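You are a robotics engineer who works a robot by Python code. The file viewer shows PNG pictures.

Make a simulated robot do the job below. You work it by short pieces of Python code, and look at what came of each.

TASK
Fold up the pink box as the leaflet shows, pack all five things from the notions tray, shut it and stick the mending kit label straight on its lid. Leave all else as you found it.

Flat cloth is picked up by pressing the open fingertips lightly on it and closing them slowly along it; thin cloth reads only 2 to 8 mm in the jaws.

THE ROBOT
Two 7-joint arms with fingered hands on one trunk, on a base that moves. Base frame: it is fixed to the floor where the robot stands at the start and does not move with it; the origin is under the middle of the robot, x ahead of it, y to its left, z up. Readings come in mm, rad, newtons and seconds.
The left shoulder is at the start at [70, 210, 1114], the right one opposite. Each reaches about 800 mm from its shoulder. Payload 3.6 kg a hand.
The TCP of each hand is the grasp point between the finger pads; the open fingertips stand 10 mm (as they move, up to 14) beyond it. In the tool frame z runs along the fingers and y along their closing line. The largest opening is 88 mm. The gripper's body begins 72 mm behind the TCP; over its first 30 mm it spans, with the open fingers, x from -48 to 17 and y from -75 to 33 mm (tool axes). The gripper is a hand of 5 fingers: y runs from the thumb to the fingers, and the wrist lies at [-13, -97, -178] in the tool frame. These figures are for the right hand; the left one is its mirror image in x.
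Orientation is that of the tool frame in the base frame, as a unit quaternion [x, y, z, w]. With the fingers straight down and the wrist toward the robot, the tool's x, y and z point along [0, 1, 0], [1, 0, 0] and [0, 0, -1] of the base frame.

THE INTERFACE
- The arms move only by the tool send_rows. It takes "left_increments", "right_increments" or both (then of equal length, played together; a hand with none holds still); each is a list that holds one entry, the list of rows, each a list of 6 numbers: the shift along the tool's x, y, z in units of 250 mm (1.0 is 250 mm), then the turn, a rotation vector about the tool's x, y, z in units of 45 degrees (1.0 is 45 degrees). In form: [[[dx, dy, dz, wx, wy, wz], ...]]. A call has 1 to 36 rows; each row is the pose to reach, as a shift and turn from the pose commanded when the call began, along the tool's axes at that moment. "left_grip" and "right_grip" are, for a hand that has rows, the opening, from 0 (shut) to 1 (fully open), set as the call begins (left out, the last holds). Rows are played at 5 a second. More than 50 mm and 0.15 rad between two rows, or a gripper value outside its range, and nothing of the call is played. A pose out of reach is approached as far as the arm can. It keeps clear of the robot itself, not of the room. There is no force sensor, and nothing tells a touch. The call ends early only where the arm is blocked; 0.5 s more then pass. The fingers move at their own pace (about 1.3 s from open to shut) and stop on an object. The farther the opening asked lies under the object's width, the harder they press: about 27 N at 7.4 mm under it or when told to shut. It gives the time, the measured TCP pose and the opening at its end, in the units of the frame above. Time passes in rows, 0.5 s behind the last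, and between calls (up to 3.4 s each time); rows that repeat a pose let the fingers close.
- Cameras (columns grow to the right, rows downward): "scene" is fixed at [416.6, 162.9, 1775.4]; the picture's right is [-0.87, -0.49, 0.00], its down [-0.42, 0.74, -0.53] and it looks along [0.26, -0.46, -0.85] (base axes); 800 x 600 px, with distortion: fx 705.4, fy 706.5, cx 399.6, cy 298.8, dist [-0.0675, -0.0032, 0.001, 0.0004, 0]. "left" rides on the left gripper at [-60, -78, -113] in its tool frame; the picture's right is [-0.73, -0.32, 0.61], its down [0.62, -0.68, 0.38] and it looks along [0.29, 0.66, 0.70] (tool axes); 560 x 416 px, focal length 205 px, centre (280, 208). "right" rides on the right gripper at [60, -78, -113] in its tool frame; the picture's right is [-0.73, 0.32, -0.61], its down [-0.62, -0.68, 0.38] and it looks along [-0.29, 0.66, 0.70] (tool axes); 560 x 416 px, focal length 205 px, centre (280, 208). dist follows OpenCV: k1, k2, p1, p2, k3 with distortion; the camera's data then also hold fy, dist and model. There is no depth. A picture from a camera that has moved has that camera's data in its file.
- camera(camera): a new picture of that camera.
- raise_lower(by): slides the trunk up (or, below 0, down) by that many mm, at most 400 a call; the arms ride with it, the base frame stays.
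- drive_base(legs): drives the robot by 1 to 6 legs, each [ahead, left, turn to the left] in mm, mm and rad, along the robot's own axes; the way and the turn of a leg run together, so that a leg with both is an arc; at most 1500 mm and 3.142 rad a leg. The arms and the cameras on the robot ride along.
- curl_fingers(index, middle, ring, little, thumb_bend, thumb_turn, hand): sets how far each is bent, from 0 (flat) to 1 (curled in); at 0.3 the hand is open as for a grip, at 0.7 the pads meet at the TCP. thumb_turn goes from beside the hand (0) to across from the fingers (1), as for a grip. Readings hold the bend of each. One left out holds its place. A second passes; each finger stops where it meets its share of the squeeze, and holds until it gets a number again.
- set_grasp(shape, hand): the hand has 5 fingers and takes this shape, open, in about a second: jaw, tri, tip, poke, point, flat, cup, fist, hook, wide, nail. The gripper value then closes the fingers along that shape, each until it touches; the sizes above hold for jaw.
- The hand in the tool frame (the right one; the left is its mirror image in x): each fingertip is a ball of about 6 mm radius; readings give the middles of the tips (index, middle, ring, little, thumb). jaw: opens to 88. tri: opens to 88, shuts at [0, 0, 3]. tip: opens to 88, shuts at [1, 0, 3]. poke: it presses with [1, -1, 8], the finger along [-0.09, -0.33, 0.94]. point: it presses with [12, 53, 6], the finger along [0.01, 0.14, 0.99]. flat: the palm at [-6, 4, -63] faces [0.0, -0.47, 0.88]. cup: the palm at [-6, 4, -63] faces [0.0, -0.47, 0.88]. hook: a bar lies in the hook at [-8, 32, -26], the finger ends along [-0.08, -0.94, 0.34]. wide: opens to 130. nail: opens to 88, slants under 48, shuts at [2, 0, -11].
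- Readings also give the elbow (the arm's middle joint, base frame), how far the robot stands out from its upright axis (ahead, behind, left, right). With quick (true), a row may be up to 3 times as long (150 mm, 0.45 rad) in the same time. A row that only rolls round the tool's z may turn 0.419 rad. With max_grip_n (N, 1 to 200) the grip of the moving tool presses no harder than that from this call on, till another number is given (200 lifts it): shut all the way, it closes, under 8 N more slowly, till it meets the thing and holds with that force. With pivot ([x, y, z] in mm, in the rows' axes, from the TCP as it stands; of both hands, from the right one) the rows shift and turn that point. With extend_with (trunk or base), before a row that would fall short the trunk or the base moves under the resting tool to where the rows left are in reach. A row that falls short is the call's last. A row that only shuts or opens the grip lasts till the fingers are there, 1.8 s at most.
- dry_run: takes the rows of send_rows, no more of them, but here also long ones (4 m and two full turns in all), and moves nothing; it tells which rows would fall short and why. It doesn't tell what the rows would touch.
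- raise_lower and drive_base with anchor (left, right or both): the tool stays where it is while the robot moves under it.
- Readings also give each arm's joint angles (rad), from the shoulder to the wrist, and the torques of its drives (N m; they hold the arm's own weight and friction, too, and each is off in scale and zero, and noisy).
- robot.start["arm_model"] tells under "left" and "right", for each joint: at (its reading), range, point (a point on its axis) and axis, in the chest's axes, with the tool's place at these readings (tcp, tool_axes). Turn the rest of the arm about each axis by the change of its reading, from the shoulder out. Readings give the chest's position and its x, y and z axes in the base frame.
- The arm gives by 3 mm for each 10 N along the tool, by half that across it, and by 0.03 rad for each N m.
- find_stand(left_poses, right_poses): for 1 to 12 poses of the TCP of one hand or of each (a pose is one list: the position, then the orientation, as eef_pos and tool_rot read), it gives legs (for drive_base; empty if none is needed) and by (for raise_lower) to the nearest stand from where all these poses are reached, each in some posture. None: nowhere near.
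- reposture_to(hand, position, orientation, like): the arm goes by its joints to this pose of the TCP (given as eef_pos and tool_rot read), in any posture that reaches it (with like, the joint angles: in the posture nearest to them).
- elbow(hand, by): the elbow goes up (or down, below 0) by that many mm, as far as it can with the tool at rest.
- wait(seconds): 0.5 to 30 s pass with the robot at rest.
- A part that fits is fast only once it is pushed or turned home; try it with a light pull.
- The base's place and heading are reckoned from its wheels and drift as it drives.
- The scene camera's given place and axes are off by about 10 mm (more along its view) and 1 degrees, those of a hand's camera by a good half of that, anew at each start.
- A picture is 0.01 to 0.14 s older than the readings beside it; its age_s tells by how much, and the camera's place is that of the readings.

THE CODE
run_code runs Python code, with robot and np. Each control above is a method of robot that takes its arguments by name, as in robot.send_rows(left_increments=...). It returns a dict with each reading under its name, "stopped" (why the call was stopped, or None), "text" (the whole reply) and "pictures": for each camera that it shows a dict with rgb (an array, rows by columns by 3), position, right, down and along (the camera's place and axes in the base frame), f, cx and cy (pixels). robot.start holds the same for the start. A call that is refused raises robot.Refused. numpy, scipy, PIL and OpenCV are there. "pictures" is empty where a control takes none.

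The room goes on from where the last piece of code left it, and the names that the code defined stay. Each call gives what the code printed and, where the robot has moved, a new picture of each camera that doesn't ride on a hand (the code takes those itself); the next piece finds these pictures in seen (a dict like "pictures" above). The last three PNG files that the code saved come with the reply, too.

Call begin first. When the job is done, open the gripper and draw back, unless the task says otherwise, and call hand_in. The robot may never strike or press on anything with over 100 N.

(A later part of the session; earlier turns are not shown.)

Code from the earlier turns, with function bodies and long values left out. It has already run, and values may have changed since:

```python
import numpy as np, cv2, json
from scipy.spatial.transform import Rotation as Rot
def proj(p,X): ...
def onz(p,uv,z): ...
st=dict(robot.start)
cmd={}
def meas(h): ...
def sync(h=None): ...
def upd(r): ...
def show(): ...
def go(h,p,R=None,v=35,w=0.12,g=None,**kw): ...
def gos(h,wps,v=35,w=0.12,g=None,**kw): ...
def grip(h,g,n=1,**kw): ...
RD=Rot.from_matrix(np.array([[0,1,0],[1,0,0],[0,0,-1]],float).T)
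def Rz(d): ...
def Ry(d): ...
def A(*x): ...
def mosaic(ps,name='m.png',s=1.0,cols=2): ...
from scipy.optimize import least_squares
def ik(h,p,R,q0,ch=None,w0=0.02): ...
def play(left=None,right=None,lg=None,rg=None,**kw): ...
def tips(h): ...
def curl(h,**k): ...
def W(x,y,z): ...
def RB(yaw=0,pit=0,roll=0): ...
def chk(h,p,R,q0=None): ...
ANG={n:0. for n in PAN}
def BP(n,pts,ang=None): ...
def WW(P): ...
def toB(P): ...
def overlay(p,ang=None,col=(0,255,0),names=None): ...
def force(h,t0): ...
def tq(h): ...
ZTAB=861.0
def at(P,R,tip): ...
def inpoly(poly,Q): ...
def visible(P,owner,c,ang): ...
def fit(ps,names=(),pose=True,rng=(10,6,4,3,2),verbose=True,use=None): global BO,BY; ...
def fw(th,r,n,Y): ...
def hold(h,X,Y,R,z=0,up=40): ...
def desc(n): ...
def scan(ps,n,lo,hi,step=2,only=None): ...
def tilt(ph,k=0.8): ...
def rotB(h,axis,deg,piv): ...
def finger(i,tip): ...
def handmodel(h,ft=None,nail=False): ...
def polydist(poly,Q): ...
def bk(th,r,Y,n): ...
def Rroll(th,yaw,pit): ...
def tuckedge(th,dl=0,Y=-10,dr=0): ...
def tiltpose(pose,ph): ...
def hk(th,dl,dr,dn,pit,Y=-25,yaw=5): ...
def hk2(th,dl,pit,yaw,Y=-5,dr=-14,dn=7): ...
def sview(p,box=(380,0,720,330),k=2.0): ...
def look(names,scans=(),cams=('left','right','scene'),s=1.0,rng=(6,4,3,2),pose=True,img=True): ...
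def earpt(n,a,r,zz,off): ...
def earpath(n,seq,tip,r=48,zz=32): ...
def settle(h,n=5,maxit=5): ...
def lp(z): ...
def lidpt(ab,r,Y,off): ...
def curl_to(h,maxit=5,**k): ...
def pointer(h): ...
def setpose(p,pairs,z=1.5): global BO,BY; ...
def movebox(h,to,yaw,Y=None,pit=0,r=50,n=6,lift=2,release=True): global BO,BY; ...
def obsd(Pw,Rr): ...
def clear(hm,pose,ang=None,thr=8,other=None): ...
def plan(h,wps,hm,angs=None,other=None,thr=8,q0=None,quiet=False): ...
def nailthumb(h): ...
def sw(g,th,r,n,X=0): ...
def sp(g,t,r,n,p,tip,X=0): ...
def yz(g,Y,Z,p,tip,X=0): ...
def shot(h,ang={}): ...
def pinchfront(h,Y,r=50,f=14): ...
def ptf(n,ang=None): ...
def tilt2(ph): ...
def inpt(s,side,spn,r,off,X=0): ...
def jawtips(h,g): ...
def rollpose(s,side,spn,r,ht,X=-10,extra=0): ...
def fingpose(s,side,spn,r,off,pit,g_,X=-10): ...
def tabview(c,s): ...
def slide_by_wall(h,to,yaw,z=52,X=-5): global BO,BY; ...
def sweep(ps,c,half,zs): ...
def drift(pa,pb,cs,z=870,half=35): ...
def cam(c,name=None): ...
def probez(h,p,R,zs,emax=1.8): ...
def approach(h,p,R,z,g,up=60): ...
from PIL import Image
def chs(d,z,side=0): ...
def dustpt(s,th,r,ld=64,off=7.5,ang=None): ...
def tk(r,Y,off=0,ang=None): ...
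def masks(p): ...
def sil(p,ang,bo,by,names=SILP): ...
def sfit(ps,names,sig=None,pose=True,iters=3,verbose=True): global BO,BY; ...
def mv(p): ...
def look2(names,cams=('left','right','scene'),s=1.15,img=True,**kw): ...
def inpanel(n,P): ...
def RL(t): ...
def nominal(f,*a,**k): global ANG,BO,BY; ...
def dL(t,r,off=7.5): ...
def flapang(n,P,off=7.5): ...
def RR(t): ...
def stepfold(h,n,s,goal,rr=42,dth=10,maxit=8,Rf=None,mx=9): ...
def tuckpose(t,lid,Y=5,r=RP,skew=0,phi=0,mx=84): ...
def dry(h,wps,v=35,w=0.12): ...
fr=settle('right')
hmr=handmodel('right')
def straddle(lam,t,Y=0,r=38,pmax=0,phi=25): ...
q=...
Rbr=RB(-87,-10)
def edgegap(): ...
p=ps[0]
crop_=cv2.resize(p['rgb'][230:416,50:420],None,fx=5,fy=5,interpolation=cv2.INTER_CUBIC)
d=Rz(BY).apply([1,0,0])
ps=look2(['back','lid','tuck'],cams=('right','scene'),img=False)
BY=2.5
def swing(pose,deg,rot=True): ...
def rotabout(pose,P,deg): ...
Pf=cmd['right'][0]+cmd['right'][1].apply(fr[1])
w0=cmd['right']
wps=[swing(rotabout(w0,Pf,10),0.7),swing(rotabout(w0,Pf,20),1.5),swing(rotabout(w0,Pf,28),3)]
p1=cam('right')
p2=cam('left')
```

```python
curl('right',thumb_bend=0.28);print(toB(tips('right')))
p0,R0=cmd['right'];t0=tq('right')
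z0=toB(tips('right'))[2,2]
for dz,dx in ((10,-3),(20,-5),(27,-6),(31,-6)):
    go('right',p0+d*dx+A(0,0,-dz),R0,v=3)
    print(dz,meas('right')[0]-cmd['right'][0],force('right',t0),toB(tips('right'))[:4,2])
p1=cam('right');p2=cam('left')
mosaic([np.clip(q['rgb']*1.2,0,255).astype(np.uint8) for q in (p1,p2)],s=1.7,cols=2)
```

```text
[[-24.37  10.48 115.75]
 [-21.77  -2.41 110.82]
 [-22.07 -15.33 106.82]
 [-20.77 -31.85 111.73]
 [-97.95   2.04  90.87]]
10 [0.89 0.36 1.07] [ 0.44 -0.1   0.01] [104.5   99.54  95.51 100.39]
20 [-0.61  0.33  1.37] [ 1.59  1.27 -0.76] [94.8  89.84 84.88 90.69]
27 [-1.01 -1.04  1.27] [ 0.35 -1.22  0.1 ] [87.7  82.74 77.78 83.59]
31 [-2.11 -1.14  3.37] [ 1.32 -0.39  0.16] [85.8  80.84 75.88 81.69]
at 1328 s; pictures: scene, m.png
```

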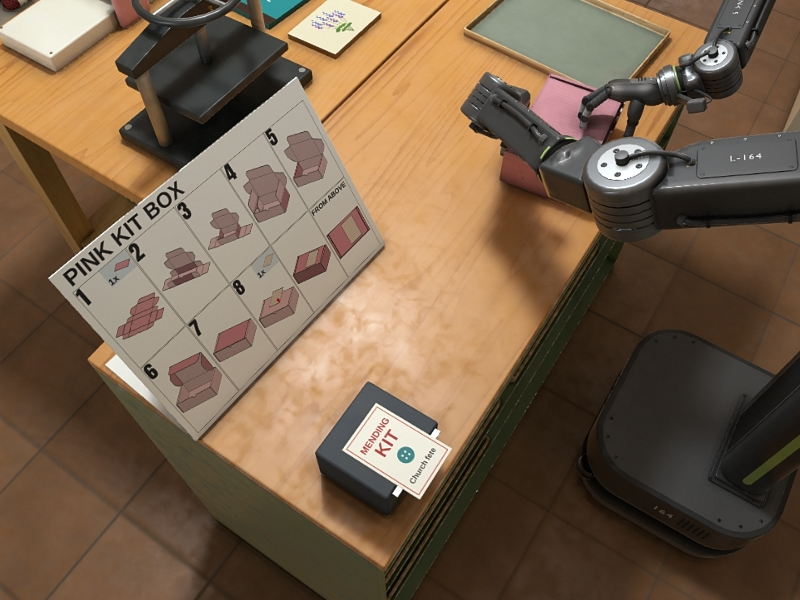

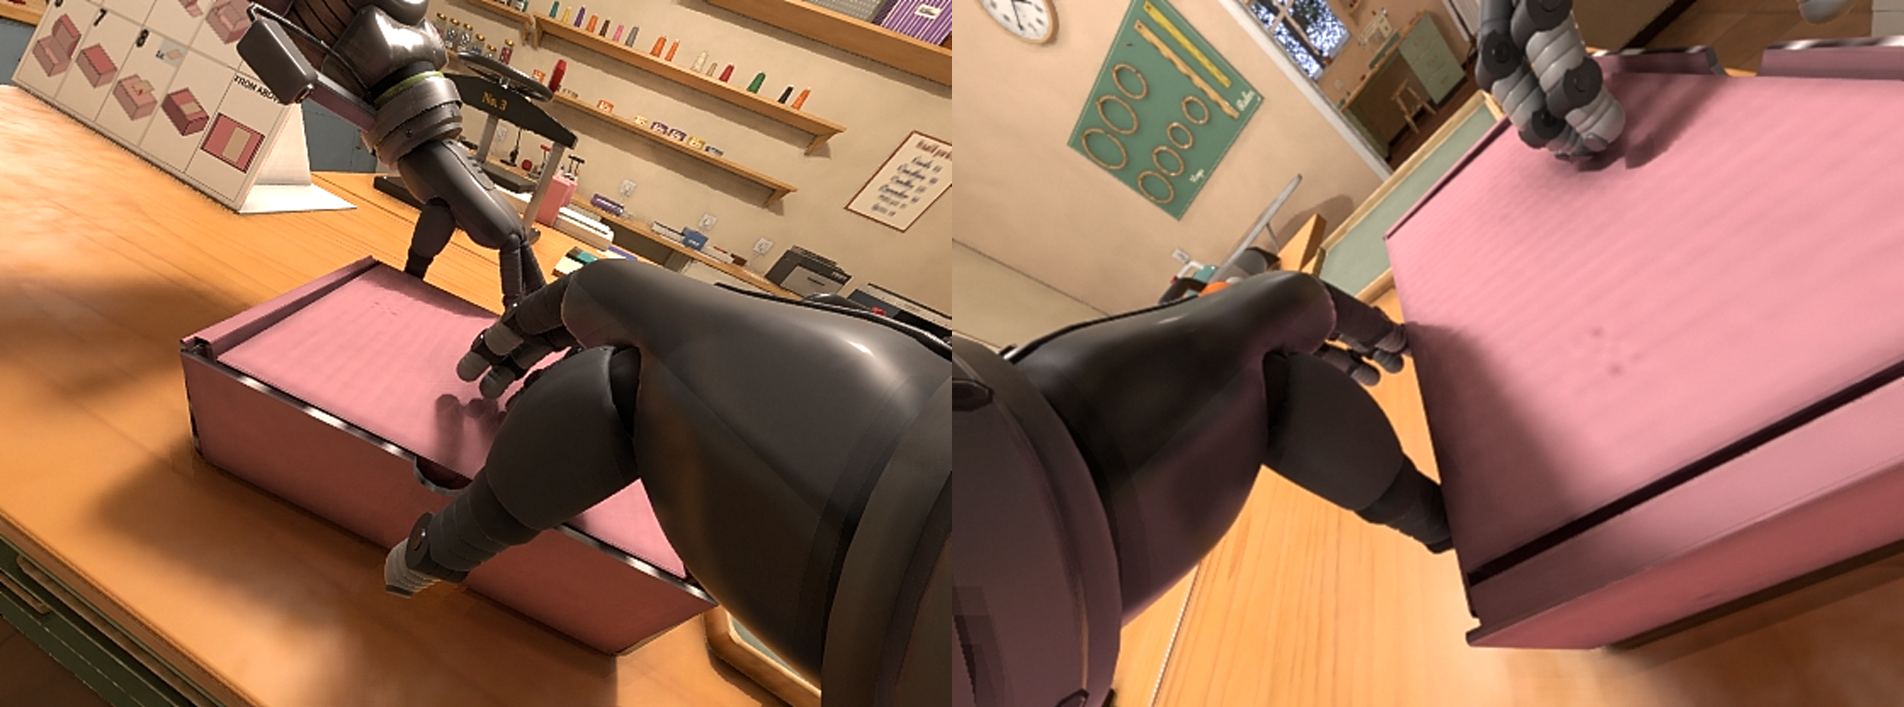

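```python
p0,R0=cmd['right']
play(right=[cmd['right']]*3)
go('right',p0+A(0,0,15),R0,v=3)
go('right',p0+A(0,0,45)-d*10,R0,v=10)
upd(robot.wait(seconds=3))
p1=cam('right');p2=cam('left')
mosaic([np.clip(q['rgb']*1.2,0,255).astype(np.uint8) for q in (p1,p2)],s=1.7,cols=2)
```

```text
at 1334 s; pictures: scene, m.png
```

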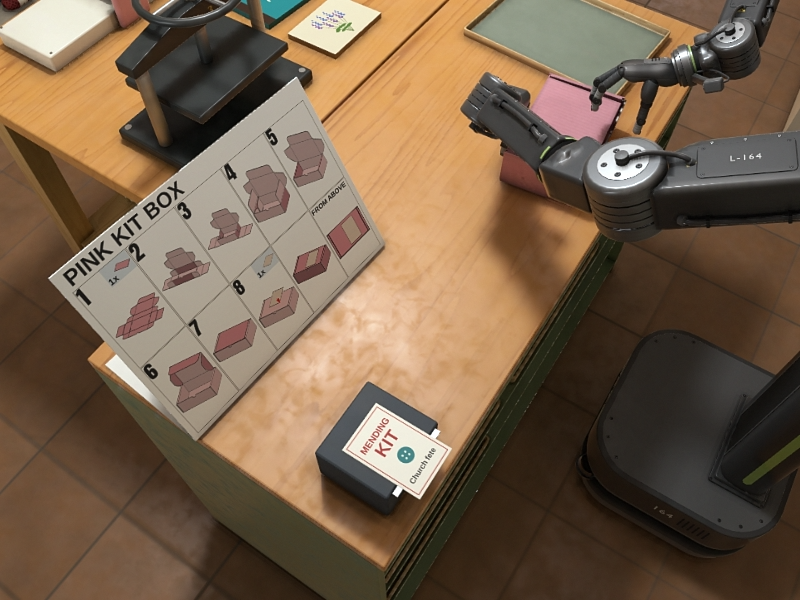

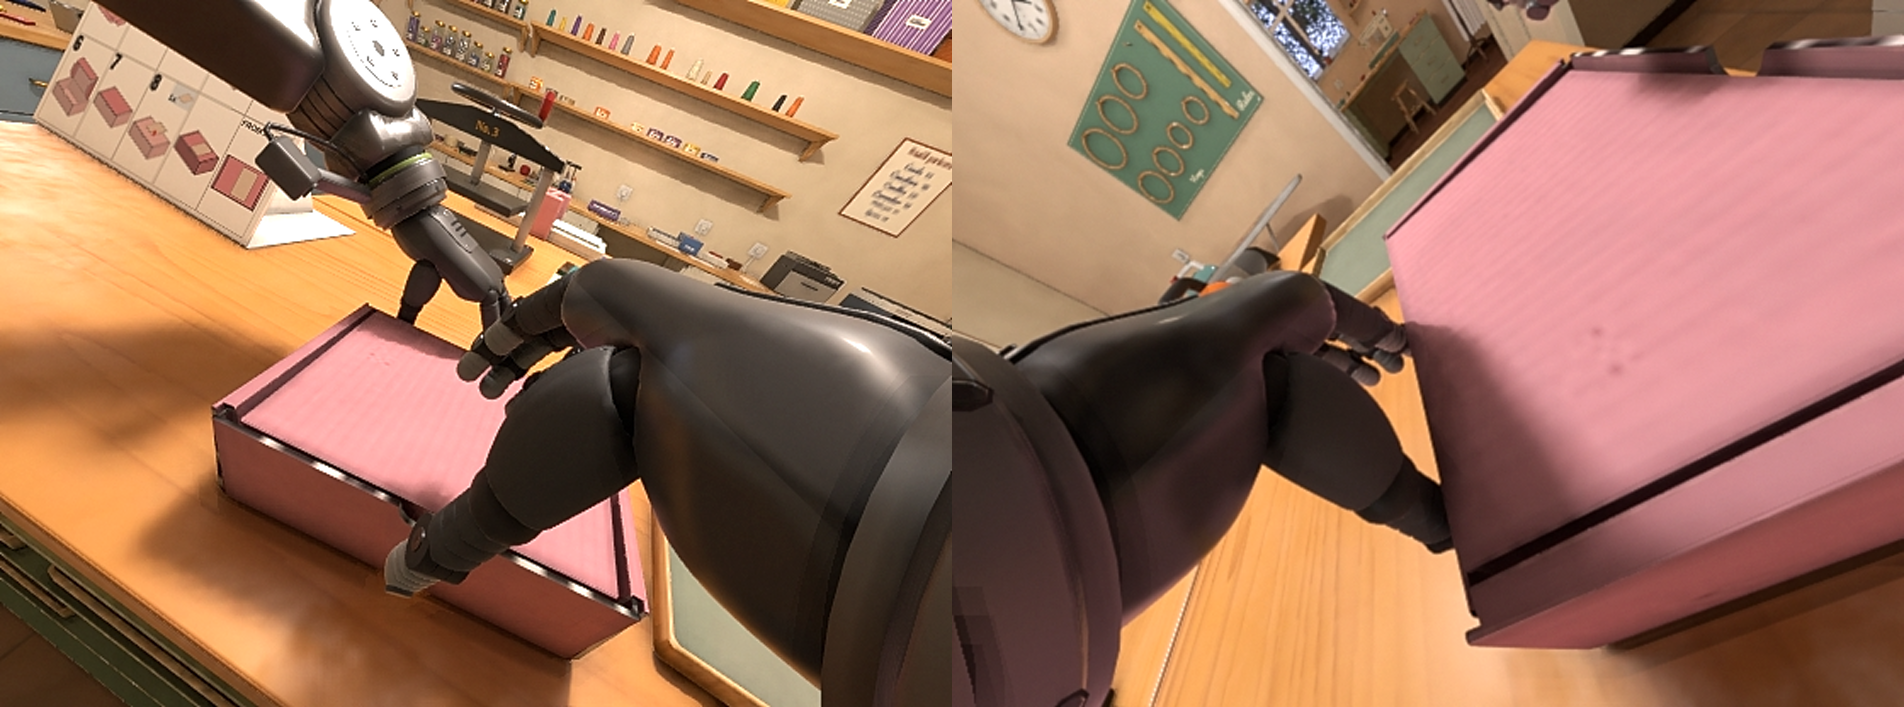

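```python
ANG.update(lid=92,back=90,tuck=88,front=86)
ps=look2(['front'],cams=('right','scene'),img=False)
fit(ps[:1],['front'],rng=(3,2,2))
pov=overlay(ps[0],names=['base','front','back','lid','sideL','sideR'])
ft_=np.array(st['right_fingertips']);hmr=handmodel('right')
Rn=RB(0,-32)*Ry(25)
wps=[at(W(-100,28,90),Rn,ft_[4]),at(W(-95,28,60),Rn,ft_[4]),at(W(-76,28,60),Rn,ft_[4])]
print(plan('right',wps,hmr,thr=12))
mosaic([pov,sview(ps[1],k=1.26)],s=1.7,cols=2)
```

```text
sfit [ 621.4 -757.7] 8.19 {'front': 85.1} gain 616
fit BO [ 618.99 -758.25] BY 8.23 {'front': 87.3} n [86] med 0.59
0 [-58.  31. 120.] q [ 0.8  0.7 -1.5  2.1 -0.4 -0.9  1.8] e0 m0.40 {}
1 [-53.  31.  90.] q [ 0.6  0.6 -1.4  2.  -0.5 -0.8  1.7] e0 m0.49 {}
2 [-34.  31.  90.] q [ 0.6  0.6 -1.3  2.  -0.4 -0.7  1.7] e0 m0.55 {'thT-front': -4, 'th-front': 5, 'thT-lid': 6, 'thT-tuck': 4}
True
at 1334 s; pictures: m.png
```

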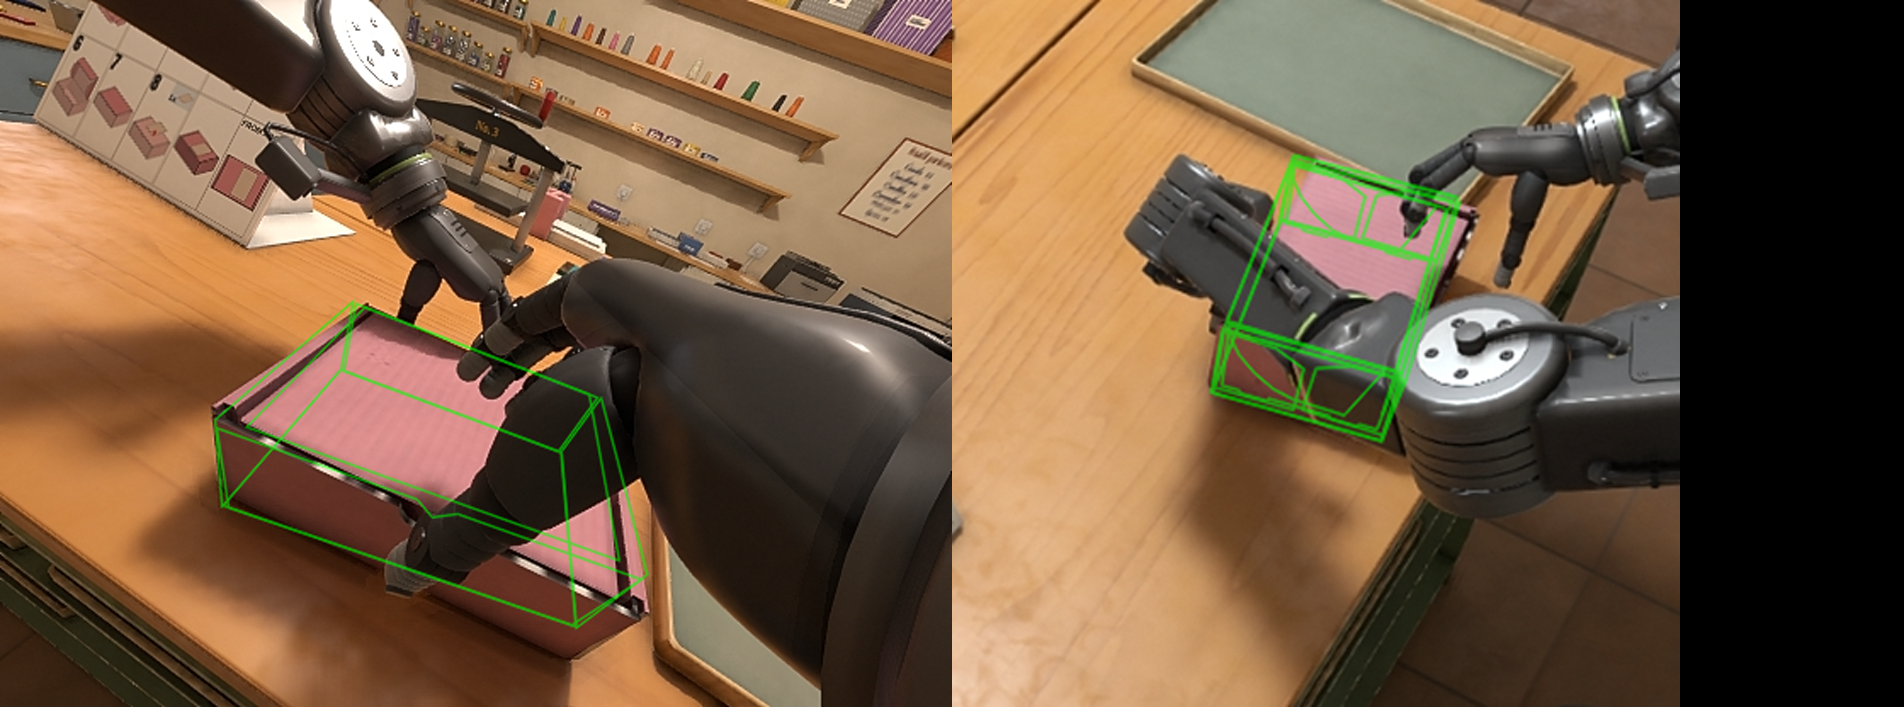

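```python
BO=np.array([614.,-761.]);BY=2.0;ANG.update(front=86)
p=ps[0]
# picked corners (mosaic 1.7x)
pts={'sideL top front':((213,405),'sideL',(-70,179,-1.5)),'sideL top back':((366,304),'sideL',(70,179,-1.5)),'front bottom R':((570,660),'front',(-69.3,-105,-1.5)),'front bottom L':((226,503),'front',(-69.3,105,-1.5)),'sideR top front':((648,610),'sideR',(-70,-179,-1.5))}
def res(x):
    return np.concatenate([proj(p,Rz(x[2]).apply(BP(n,[q],ANG))+A(x[0],x[1],ZTAB)).ravel()-np.array(uv)/1.7 for uv,n,q in pts.values()])
r=least_squares(res,[614,-761,2]);print(r.x,r.fun.round(1))
BO=r.x[:2].copy();BY=float(r.x[2])
for uv in [(222,421),(330,471),(600,594)]: print(toB(onz(p,np.array(uv)/1.7,ZTAB+71)))
mosaic([overlay(p,names=['base','front','back','lid','sideL','sideR']),sview(ps[1],k=1.26)],s=1.7,cols=2)
```

```text
[ 613.45 -762.29    2.59] [-0.   1.9 -0.2 -0.8 -2.1 -0.5  0.  -1.8  1.8  0.3]
[-72.86 101.97  71.  ]
[-72.9   47.39  71.  ]
[-72.13 -85.37  71.  ]
at 1334 s; pictures: m.png
```

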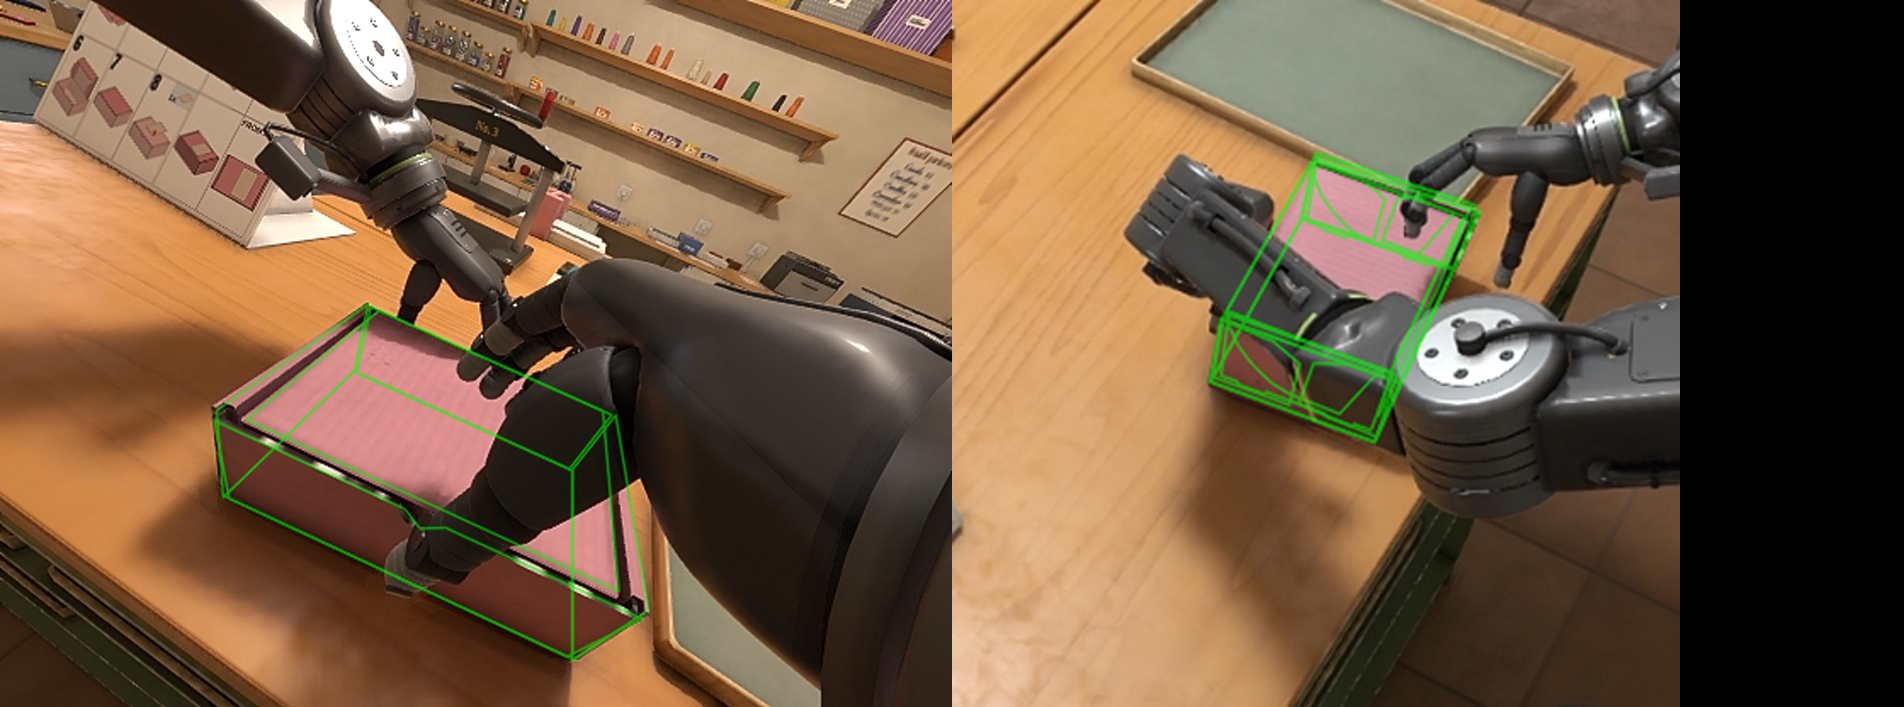

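```python
wps=[at(W(-105,28,92),Rn,ft_[4]),at(W(-95,28,60),Rn,ft_[4]),at(W(-83,28,60),Rn,ft_[4])]
gos('right',wps,v=10,w=0.06)
for x in (-79,-76,-74):
    go('right',*at(W(x,28,60),Rn,ft_[4]),v=3);print(x,toB(tips('right')[4]),toB(tips('left')[0]))
pa=cam('right')
gos('right',[at(W(-100,28,62),Rn,ft_[4]),at(W(-105,10,110),Rn,ft_[4])],v=10)
p=cam('right')
mosaic([pa,overlay(p,names=['base','front','sideL','sideR'])],s=1.7,cols=2)
```

```text
-79 [-83.32  26.6   60.65] [ 78.21 -10.12  50.1 ]
-76 [-74.72  29.46  62.08] [79.4  -9.79 49.81]
-74 [-74.48  26.3   62.72] [ 78.92 -14.97  54.84]
at 1342 s; pictures: scene, m.png
```

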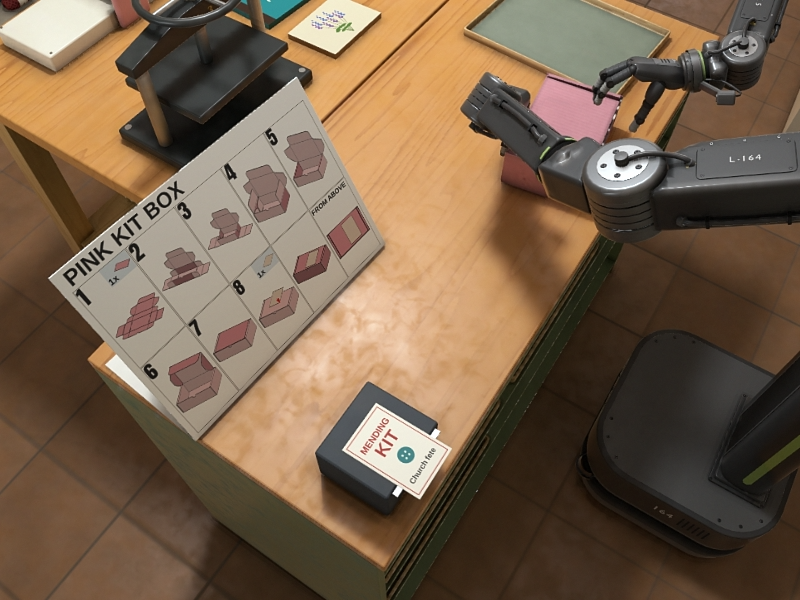

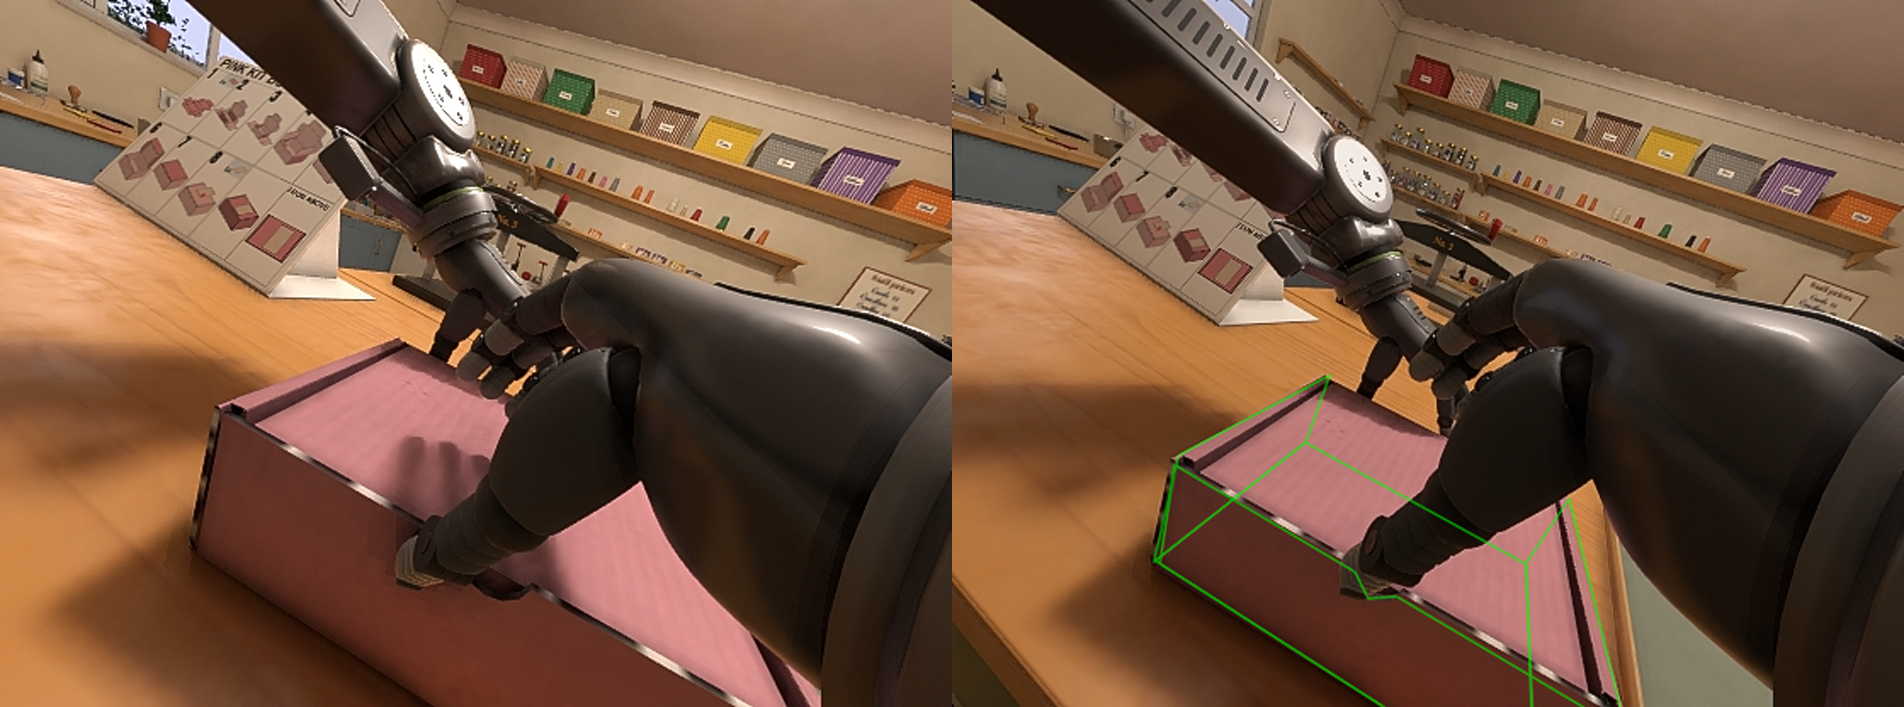

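```python
ANG['front']=90
gos('left',[(W(105,35,52),Rbr),(W(105,45,130),Rbr),(W(20,200,150),RB(-60,-10))],v=22,w=0.08)
gos('right',[(W(-40,-40,170),RB(10,-15)*Ry(20)),(W(0,-170,150),RB(55,-8))],v=25,w=0.08)
grip('right',0.6,3);show()
ps=[cam('left'),cam('right'),cam('scene')]
mosaic([ps[0],ps[1]],s=1.7,cols=2)
```

```text
left [ 622.8 -560.4 1010.1] err [-1.6   1.19 -0.9 ] rot [-0.06  0.04  0.06] w 80.8 q [ 1.36  1.18 -1.68  1.89  1.68 -0.51 -0.38]
right [ 620.5 -933.  1012. ] err [-0.62 -0.89  1.  ] rot [0.12 0.02 0.06] w 52.4 q [ 1.99  0.76 -2.53  1.75 -0.25  0.26  1.83]
at 1351 s; pictures: scene, m.png
```

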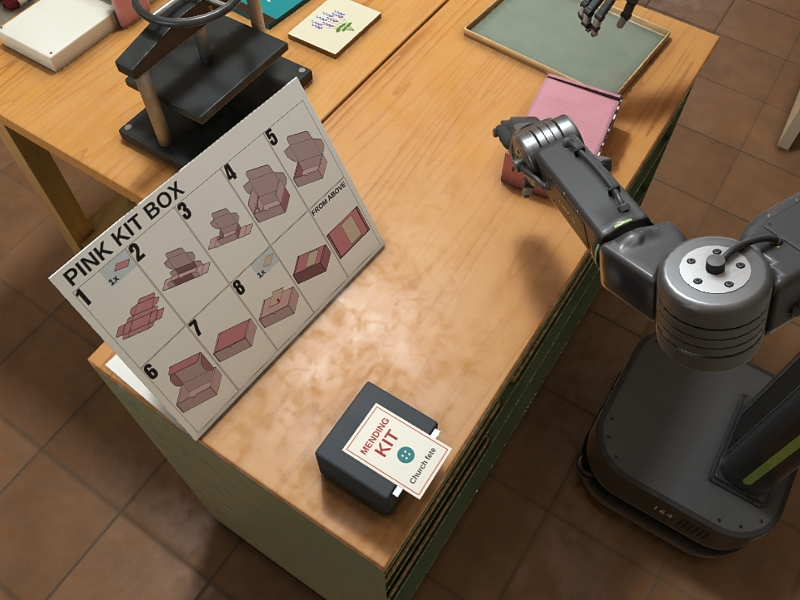

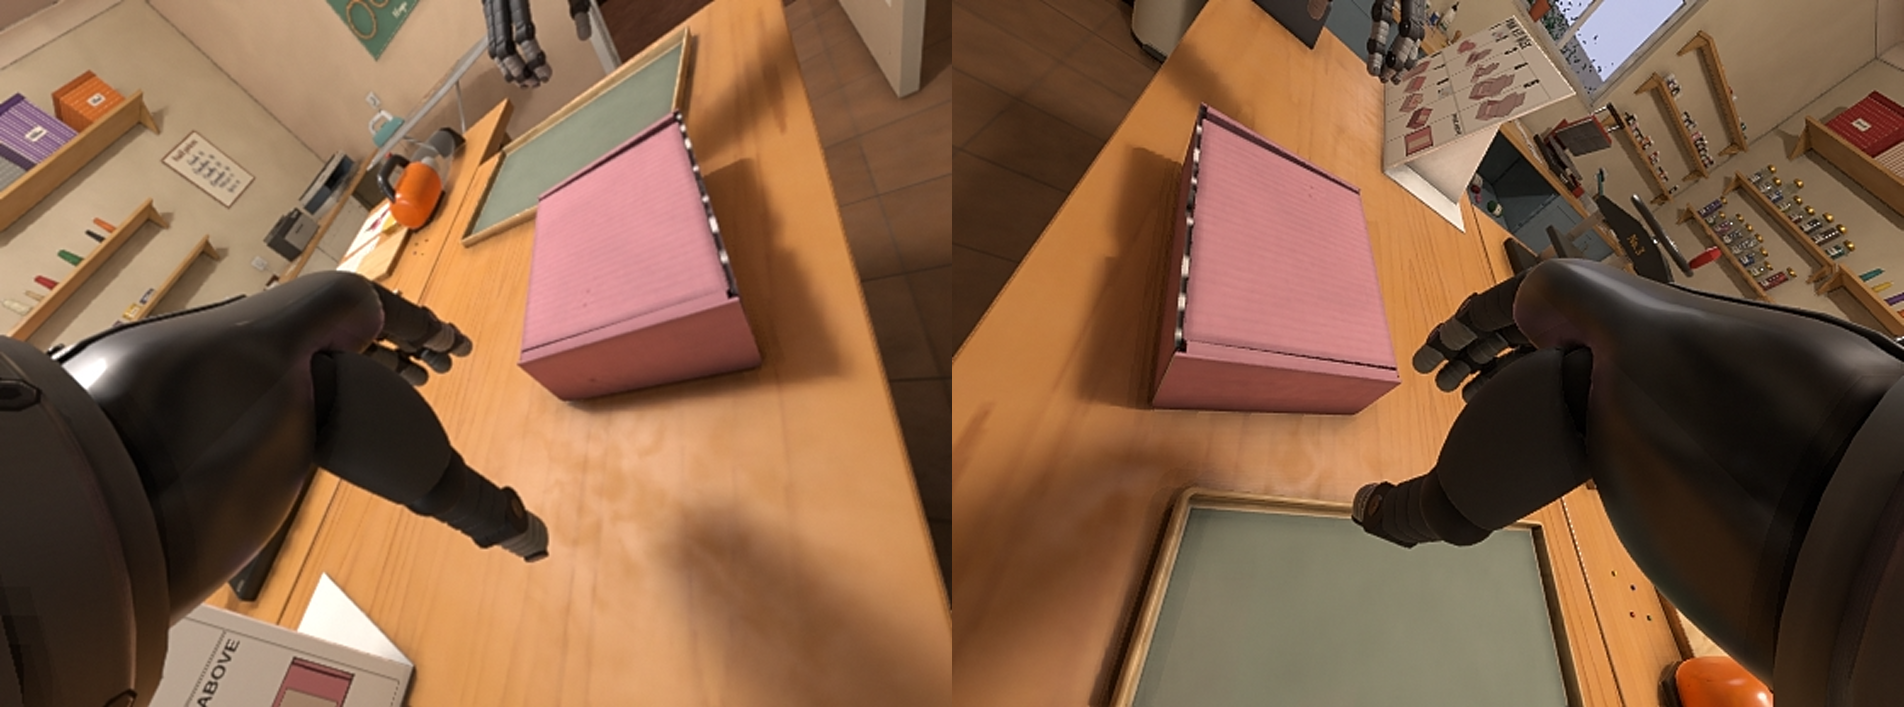

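```python
go('right',A(600,-960,1100),Rz(30)*Ry(-10)*RD,v=25,w=0.08)
q=chk('right',*cmd['right'],q0=A(1.9,1.0,-1.8,2.0,1.4,-0.8,0.4))
r=upd(robot.reposture_to(hand='right',position=cmd['right'][0].tolist(),orientation=cmd['right'][1].as_quat().tolist(),like=q.tolist()));sync('right')
go('left',A(600,-520,1090),Rz(-20)*Ry(-15)*RD,v=25,w=0.08)
show()
r=upd(robot.drive_base(legs=[[-40,300,0]]));sync('left');sync('right');print(r['stopped'],st['robot x, y, heading']);show()
ps=[cam('left'),cam('right')]
mosaic(ps,s=1.7,cols=2)
```

```text
NOTE [] {'right hand out of reach, approached as far as the arm can': 'row 6 (row 6: joint 6, 7 at its end (1 is at the shoulder); short by 14.0 mm and 0.07 rad)'}
STOPPED None [('right', array([ 606.5, -952. , 1075.4]), array([ 600., -960., 1100.]))]
Traceback (most recent call last):
  File "code192", line 1, in <module>
    go('right',A(600,-960,1100),Rz(30)*Ry(-10)*RD,v=25,w=0.08)
    ~~^^^^^^^^^^^^^^^^^^^^^^^^^^^^^^^^^^^^^^^^^^^^^^^^^^^^^^^^
  File "code5", line 55, in go
    return gos(h,[(p,R)],v,w,g,**kw)
  File "code5", line 58, in gos
    return play(**a,**kw)
  File "code14", line 23, in play
    raise RuntimeError('move stopped/short')
RuntimeError: move stopped/short
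at 1355 s; pictures: scene
```

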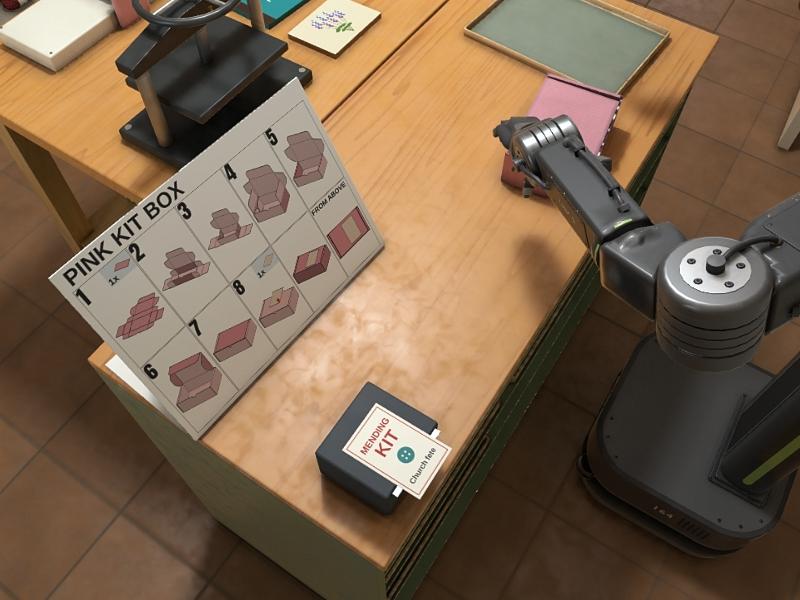

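```python
show()
tp_=(A(600,-980,1100),Rz(30)*Ry(-10)*RD)
q=chk('right',*tp_,q0=A(1.9,1.0,-1.8,2.0,1.4,-0.8,0.4))
r=upd(robot.reposture_to(hand='right',position=tp_[0].tolist(),orientation=tp_[1].as_quat().tolist(),like=q.tolist()));sync('right');print(r['stopped'])
go('left',A(600,-520,1090),Rz(-20)*Ry(-15)*RD,v=25,w=0.08)
show()
r=upd(robot.drive_base(legs=[[-40,300,0]]));sync('left');sync('right');print(r['stopped'],st['robot x, y, heading']);show()
ps=[cam('left'),cam('right')]
mosaic(ps,s=1.7,cols=2)
```

```text
left [ 622.8 -560.4 1010.1] err [-1.6   1.19 -0.9 ] rot [-0.06  0.04  0.06] w 80.8 q [ 1.37  1.18 -1.68  1.89  1.68 -0.52 -0.38]
right [ 606.5 -952.  1075.4] err [0. 0. 0.] rot [0. 0. 0.] w 53.2 q [ 0.49  0.66 -0.25  2.02 -2.11  1.4   3.02]
right [ 600. -980. 1100.] q [ 1.52  1.23 -1.59  2.07  1.26 -0.73  0.37] err 0.0 margin 0.44 elbow [  267.58 -1235.28  1274.6 ]
None
left [ 598.6 -520.6 1089.8] err [-1.4 -0.6 -0.2] rot [ 0.04 -0.1   0.21] w 80.8 q [ 1.39  1.42 -1.54  2.33  0.75 -0.82  0.95]
right [ 601.1 -979.8 1101.2] err [-0.1  0.2  0.2] rot [0. 0. 0.] w 53.2 q [ 1.49  1.24 -1.54  2.08  1.25 -0.76  0.37]
None [84.6, -427.5, -0.076]
left [ 579.9 -217.2 1087.8] err [0. 0. 0.] rot [0. 0. 0.] w 80.8 q [ 1.39  1.42 -1.54  2.33  0.75 -0.82  0.95]
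right [ 579.  -676.3 1099.4] err [0. 0. 0.] rot [0. 0. 0.] w 53.2 q [ 1.49  1.24 -1.54  2.08  1.26 -0.76  0.36]
at 1364 s; pictures: scene, m.png
```

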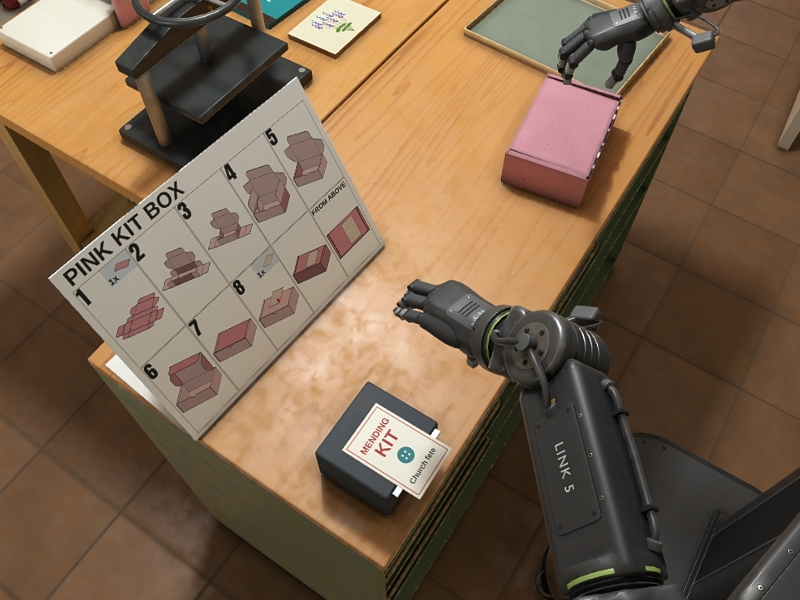

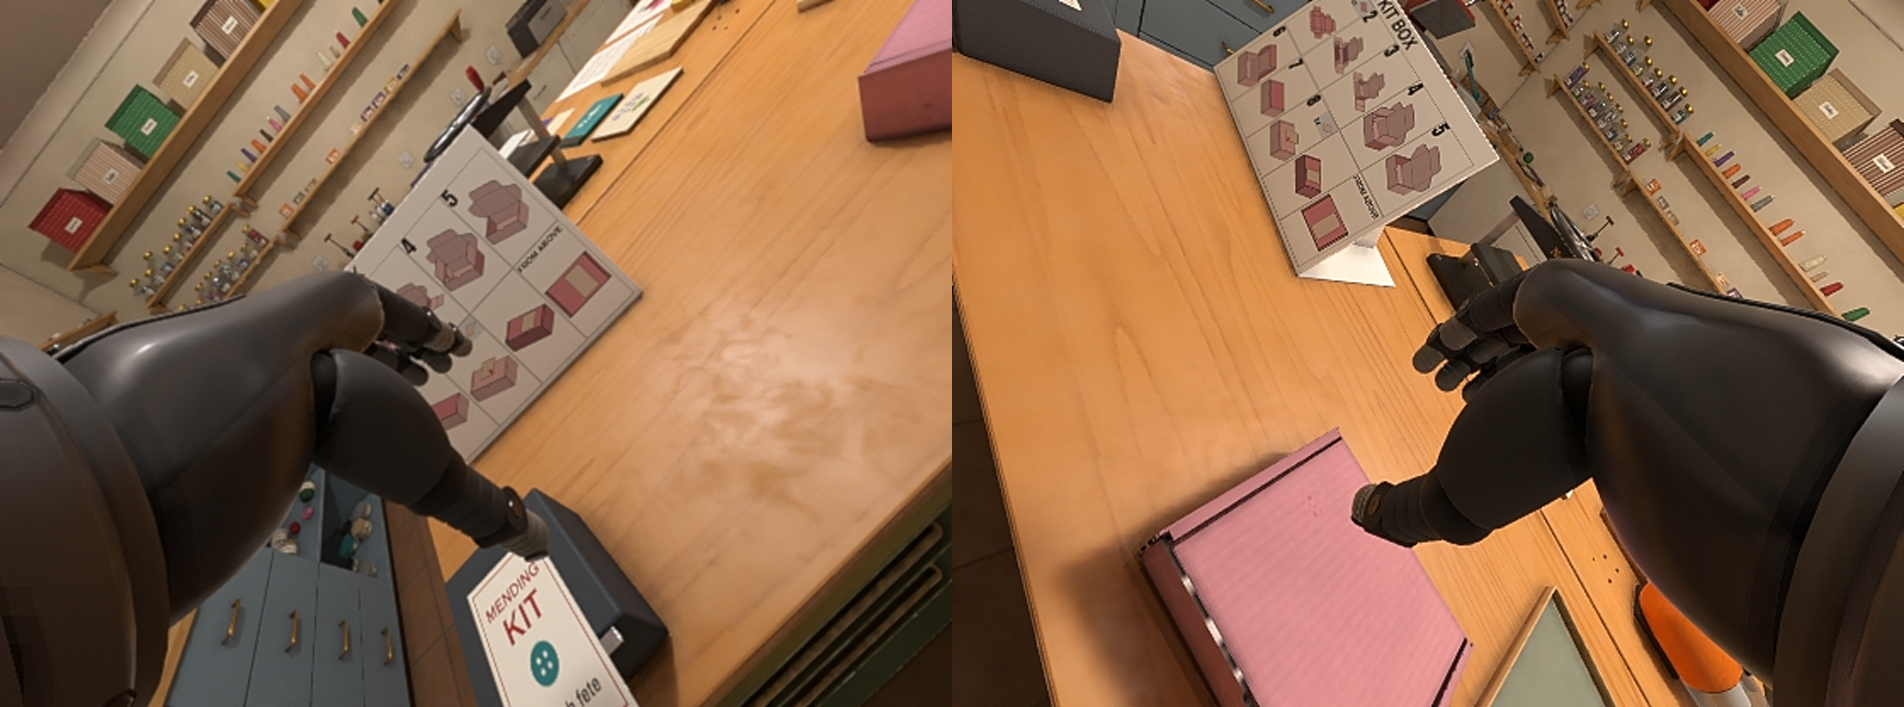

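```python
hmr=handmodel('right')
wps=[(A(680,-520,1020),Rz(15)*Ry(-15)*RD),(A(735,-480,930),Rz(5)*Ry(-12)*RD)]
assert plan('right',wps,hmr,thr=20)
gos('right',wps,v=25,w=0.08)
p=cam('right')
O=A(780,-426,861);U=A(780,-426,861)-A(843,-15,861);U/=np.linalg.norm(U);V=A(928,-449,1126)-O;V-=U*(V@U);V/=np.linalg.norm(V)
def flat(p,ur,vr,s=6):
    us=np.arange(ur[0],ur[1],1/s);vs=np.arange(vr[1],vr[0],-1/s);Uu,Vv=np.meshgrid(us,vs)
    P=O+Uu.reshape(-1,1)*U+Vv.reshape(-1,1)*V;uv=proj(p,P).astype(np.float32).reshape(Uu.shape+(2,))
    return cv2.remap(np.ascontiguousarray(p['rgb']),uv[...,0],uv[...,1],cv2.INTER_CUBIC)
fl_=flat(p,(-260,10),(0,140),s=6.5)
Image.fromarray(np.clip(fl_*1.3,0,255).astype(np.uint8)).save('f.png')
```

```text
0 [ 77. 239. 159.] q [ 1.3  0.6 -1.5  1.7  0.5 -0.9  1.1] e0 m0.48 {}
1 [134. 277.  69.] q [ 1.1  0.3 -1.5  1.2  0.4 -0.9  1.2] e0 m0.52 {}
at 1368 s; pictures: scene, f.png
```

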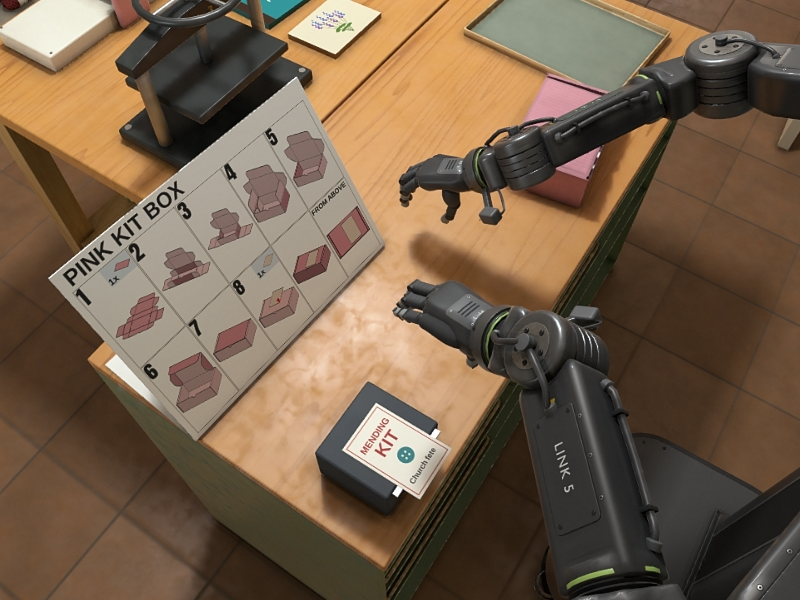

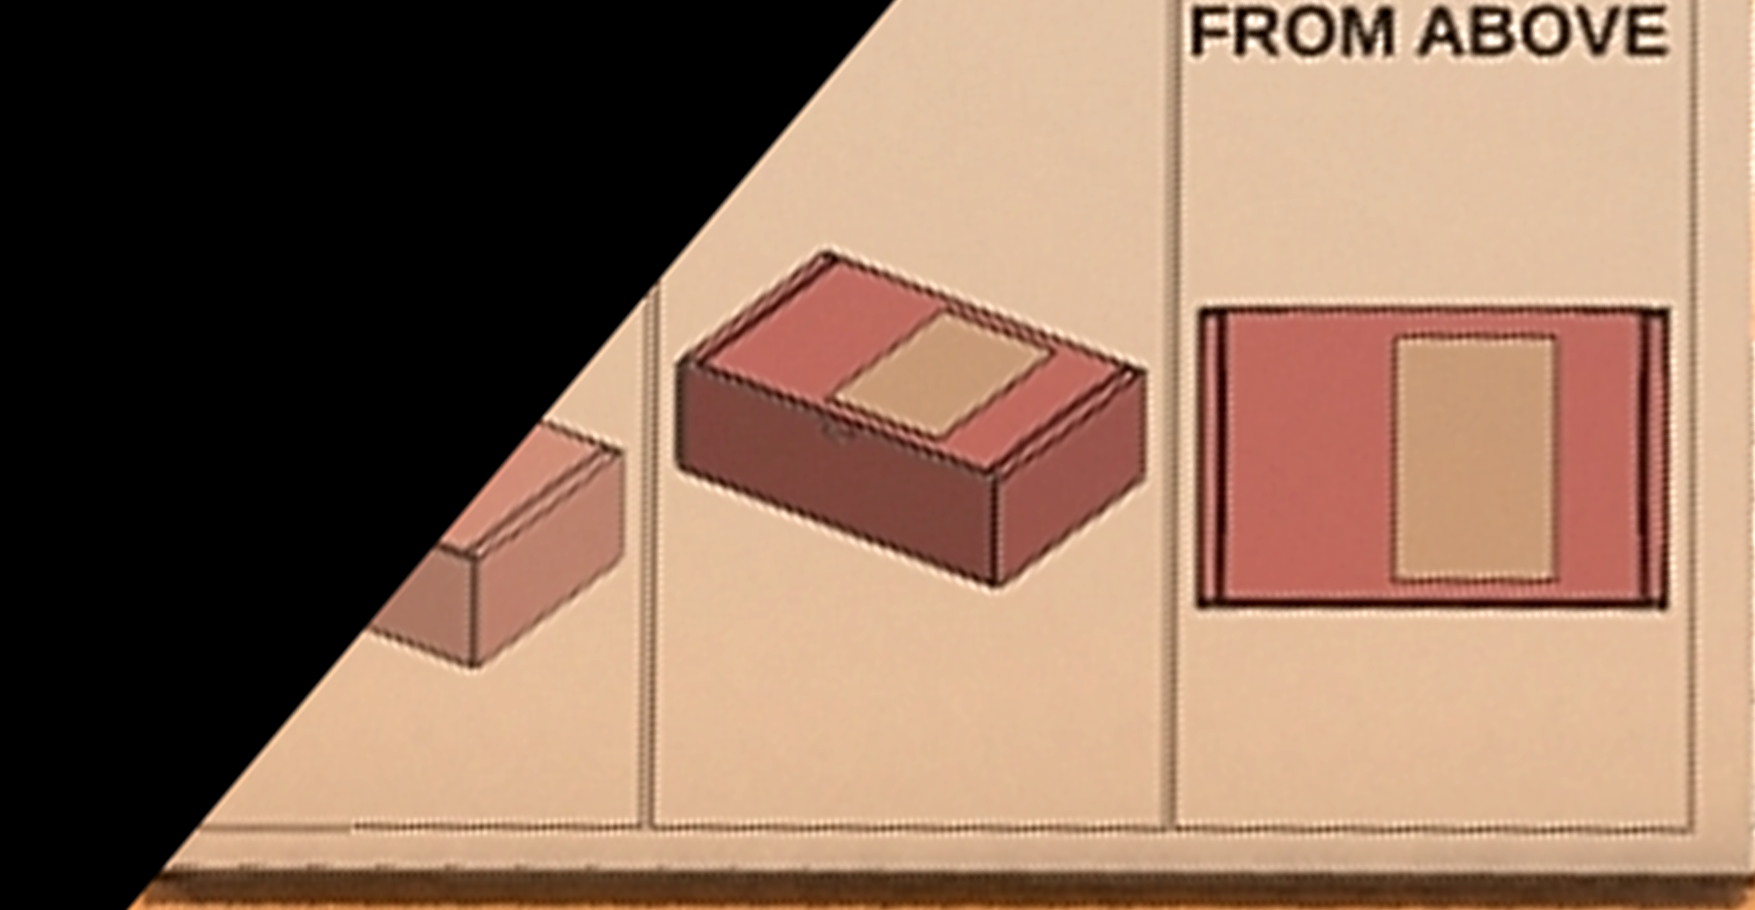

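```python
gos('right',[(A(680,-520,1020),Rz(15)*Ry(-15)*RD),(A(600,-620,1090),Rz(30)*Ry(-10)*RD)],v=30,w=0.1)
Rh=Rz(-2)*Ry(-88)*RD
for h,sg_ in (('left',1),('right',-1)):
  if h=='right': break
  for dx in (500,560,620):
    for dy in (100,200,300):
      o=[]
      for z in (1100,1180,1260):
        ch=(A(540-dx,-108-sg_*dy,z),Rz(-4).as_matrix())
        best=None
        for q0 in ([0.3,0.3,-0.9,1.6,-1.6,-0.9,1.8],[0.2,0.2,0,1.4,0,0.8,0.],[0.4,0.4,-0.5,1.3,-0.5,0.9,0.8]):
            q,e,m,el=ik(h,A(540,-108,935),Rh,q0,ch)
            o.append('%.2f'%m if e<2 else 'X')
        o.append('|')
      print(h,dx,dy,' '.join(o),q.round(1),el.round(0))
```

```text
left 500 100 0.44 0.33 0.26 | 0.32 0.41 0.36 | 0.19 0.43 0.39 | [-0.2 -0.  -0.2  1.5  0.2  0.9 -0.3] [ 99. -11. 952.]
left 500 200 0.41 0.41 0.39 | 0.30 0.49 0.43 | 0.18 0.49 0.46 | [-0.2  0.1  0.   1.5  0.1  0.9  0. ] [ 88. -82. 954.]
left 500 300 0.36 0.48 0.48 | 0.25 0.66 0.54 | 0.13 0.47 0.48 | [-0.2  0.1  0.2  1.4 -0.1  0.9  0.3] [  96. -150.  957.]
left 560 100 0.47 0.32 0.26 | 0.34 0.40 0.34 | 0.20 0.41 0.37 | [ 0.  -0.  -0.2  1.3  0.2  0.9 -0.3] [ 97. -20. 953.]
left 560 200 0.46 0.48 0.40 | 0.32 0.49 0.43 | 0.19 0.49 0.46 | [-0.   0.1  0.   1.3  0.   0.9  0. ] [ 87. -87. 952.]
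left 560 300 0.40 0.66 0.59 | 0.27 0.68 0.56 | 0.14 0.47 0.48 | [ 0.   0.2  0.2  1.2 -0.1  0.9  0.3] [  96. -148.  957.]
left 620 100 0.51 0.33 0.26 | 0.36 0.39 0.34 | 0.19 0.39 0.35 | [ 0.2 -0.1 -0.1  1.   0.2  1.  -0.2] [101. -30. 968.]
left 620 200 0.52 0.49 0.41 | 0.36 0.49 0.44 | 0.19 0.48 0.45 | [0.2 0.1 0.  1.  0.  0.9 0. ] [ 92. -91. 964.]
left 620 300 0.45 0.71 0.61 | 0.28 0.69 0.58 | 0.08 0.42 0.42 | [ 0.2  0.2  0.2  1.  -0.1  1.   0.3] [ 103. -148.  973.]
at 1370 s; pictures: scene
```

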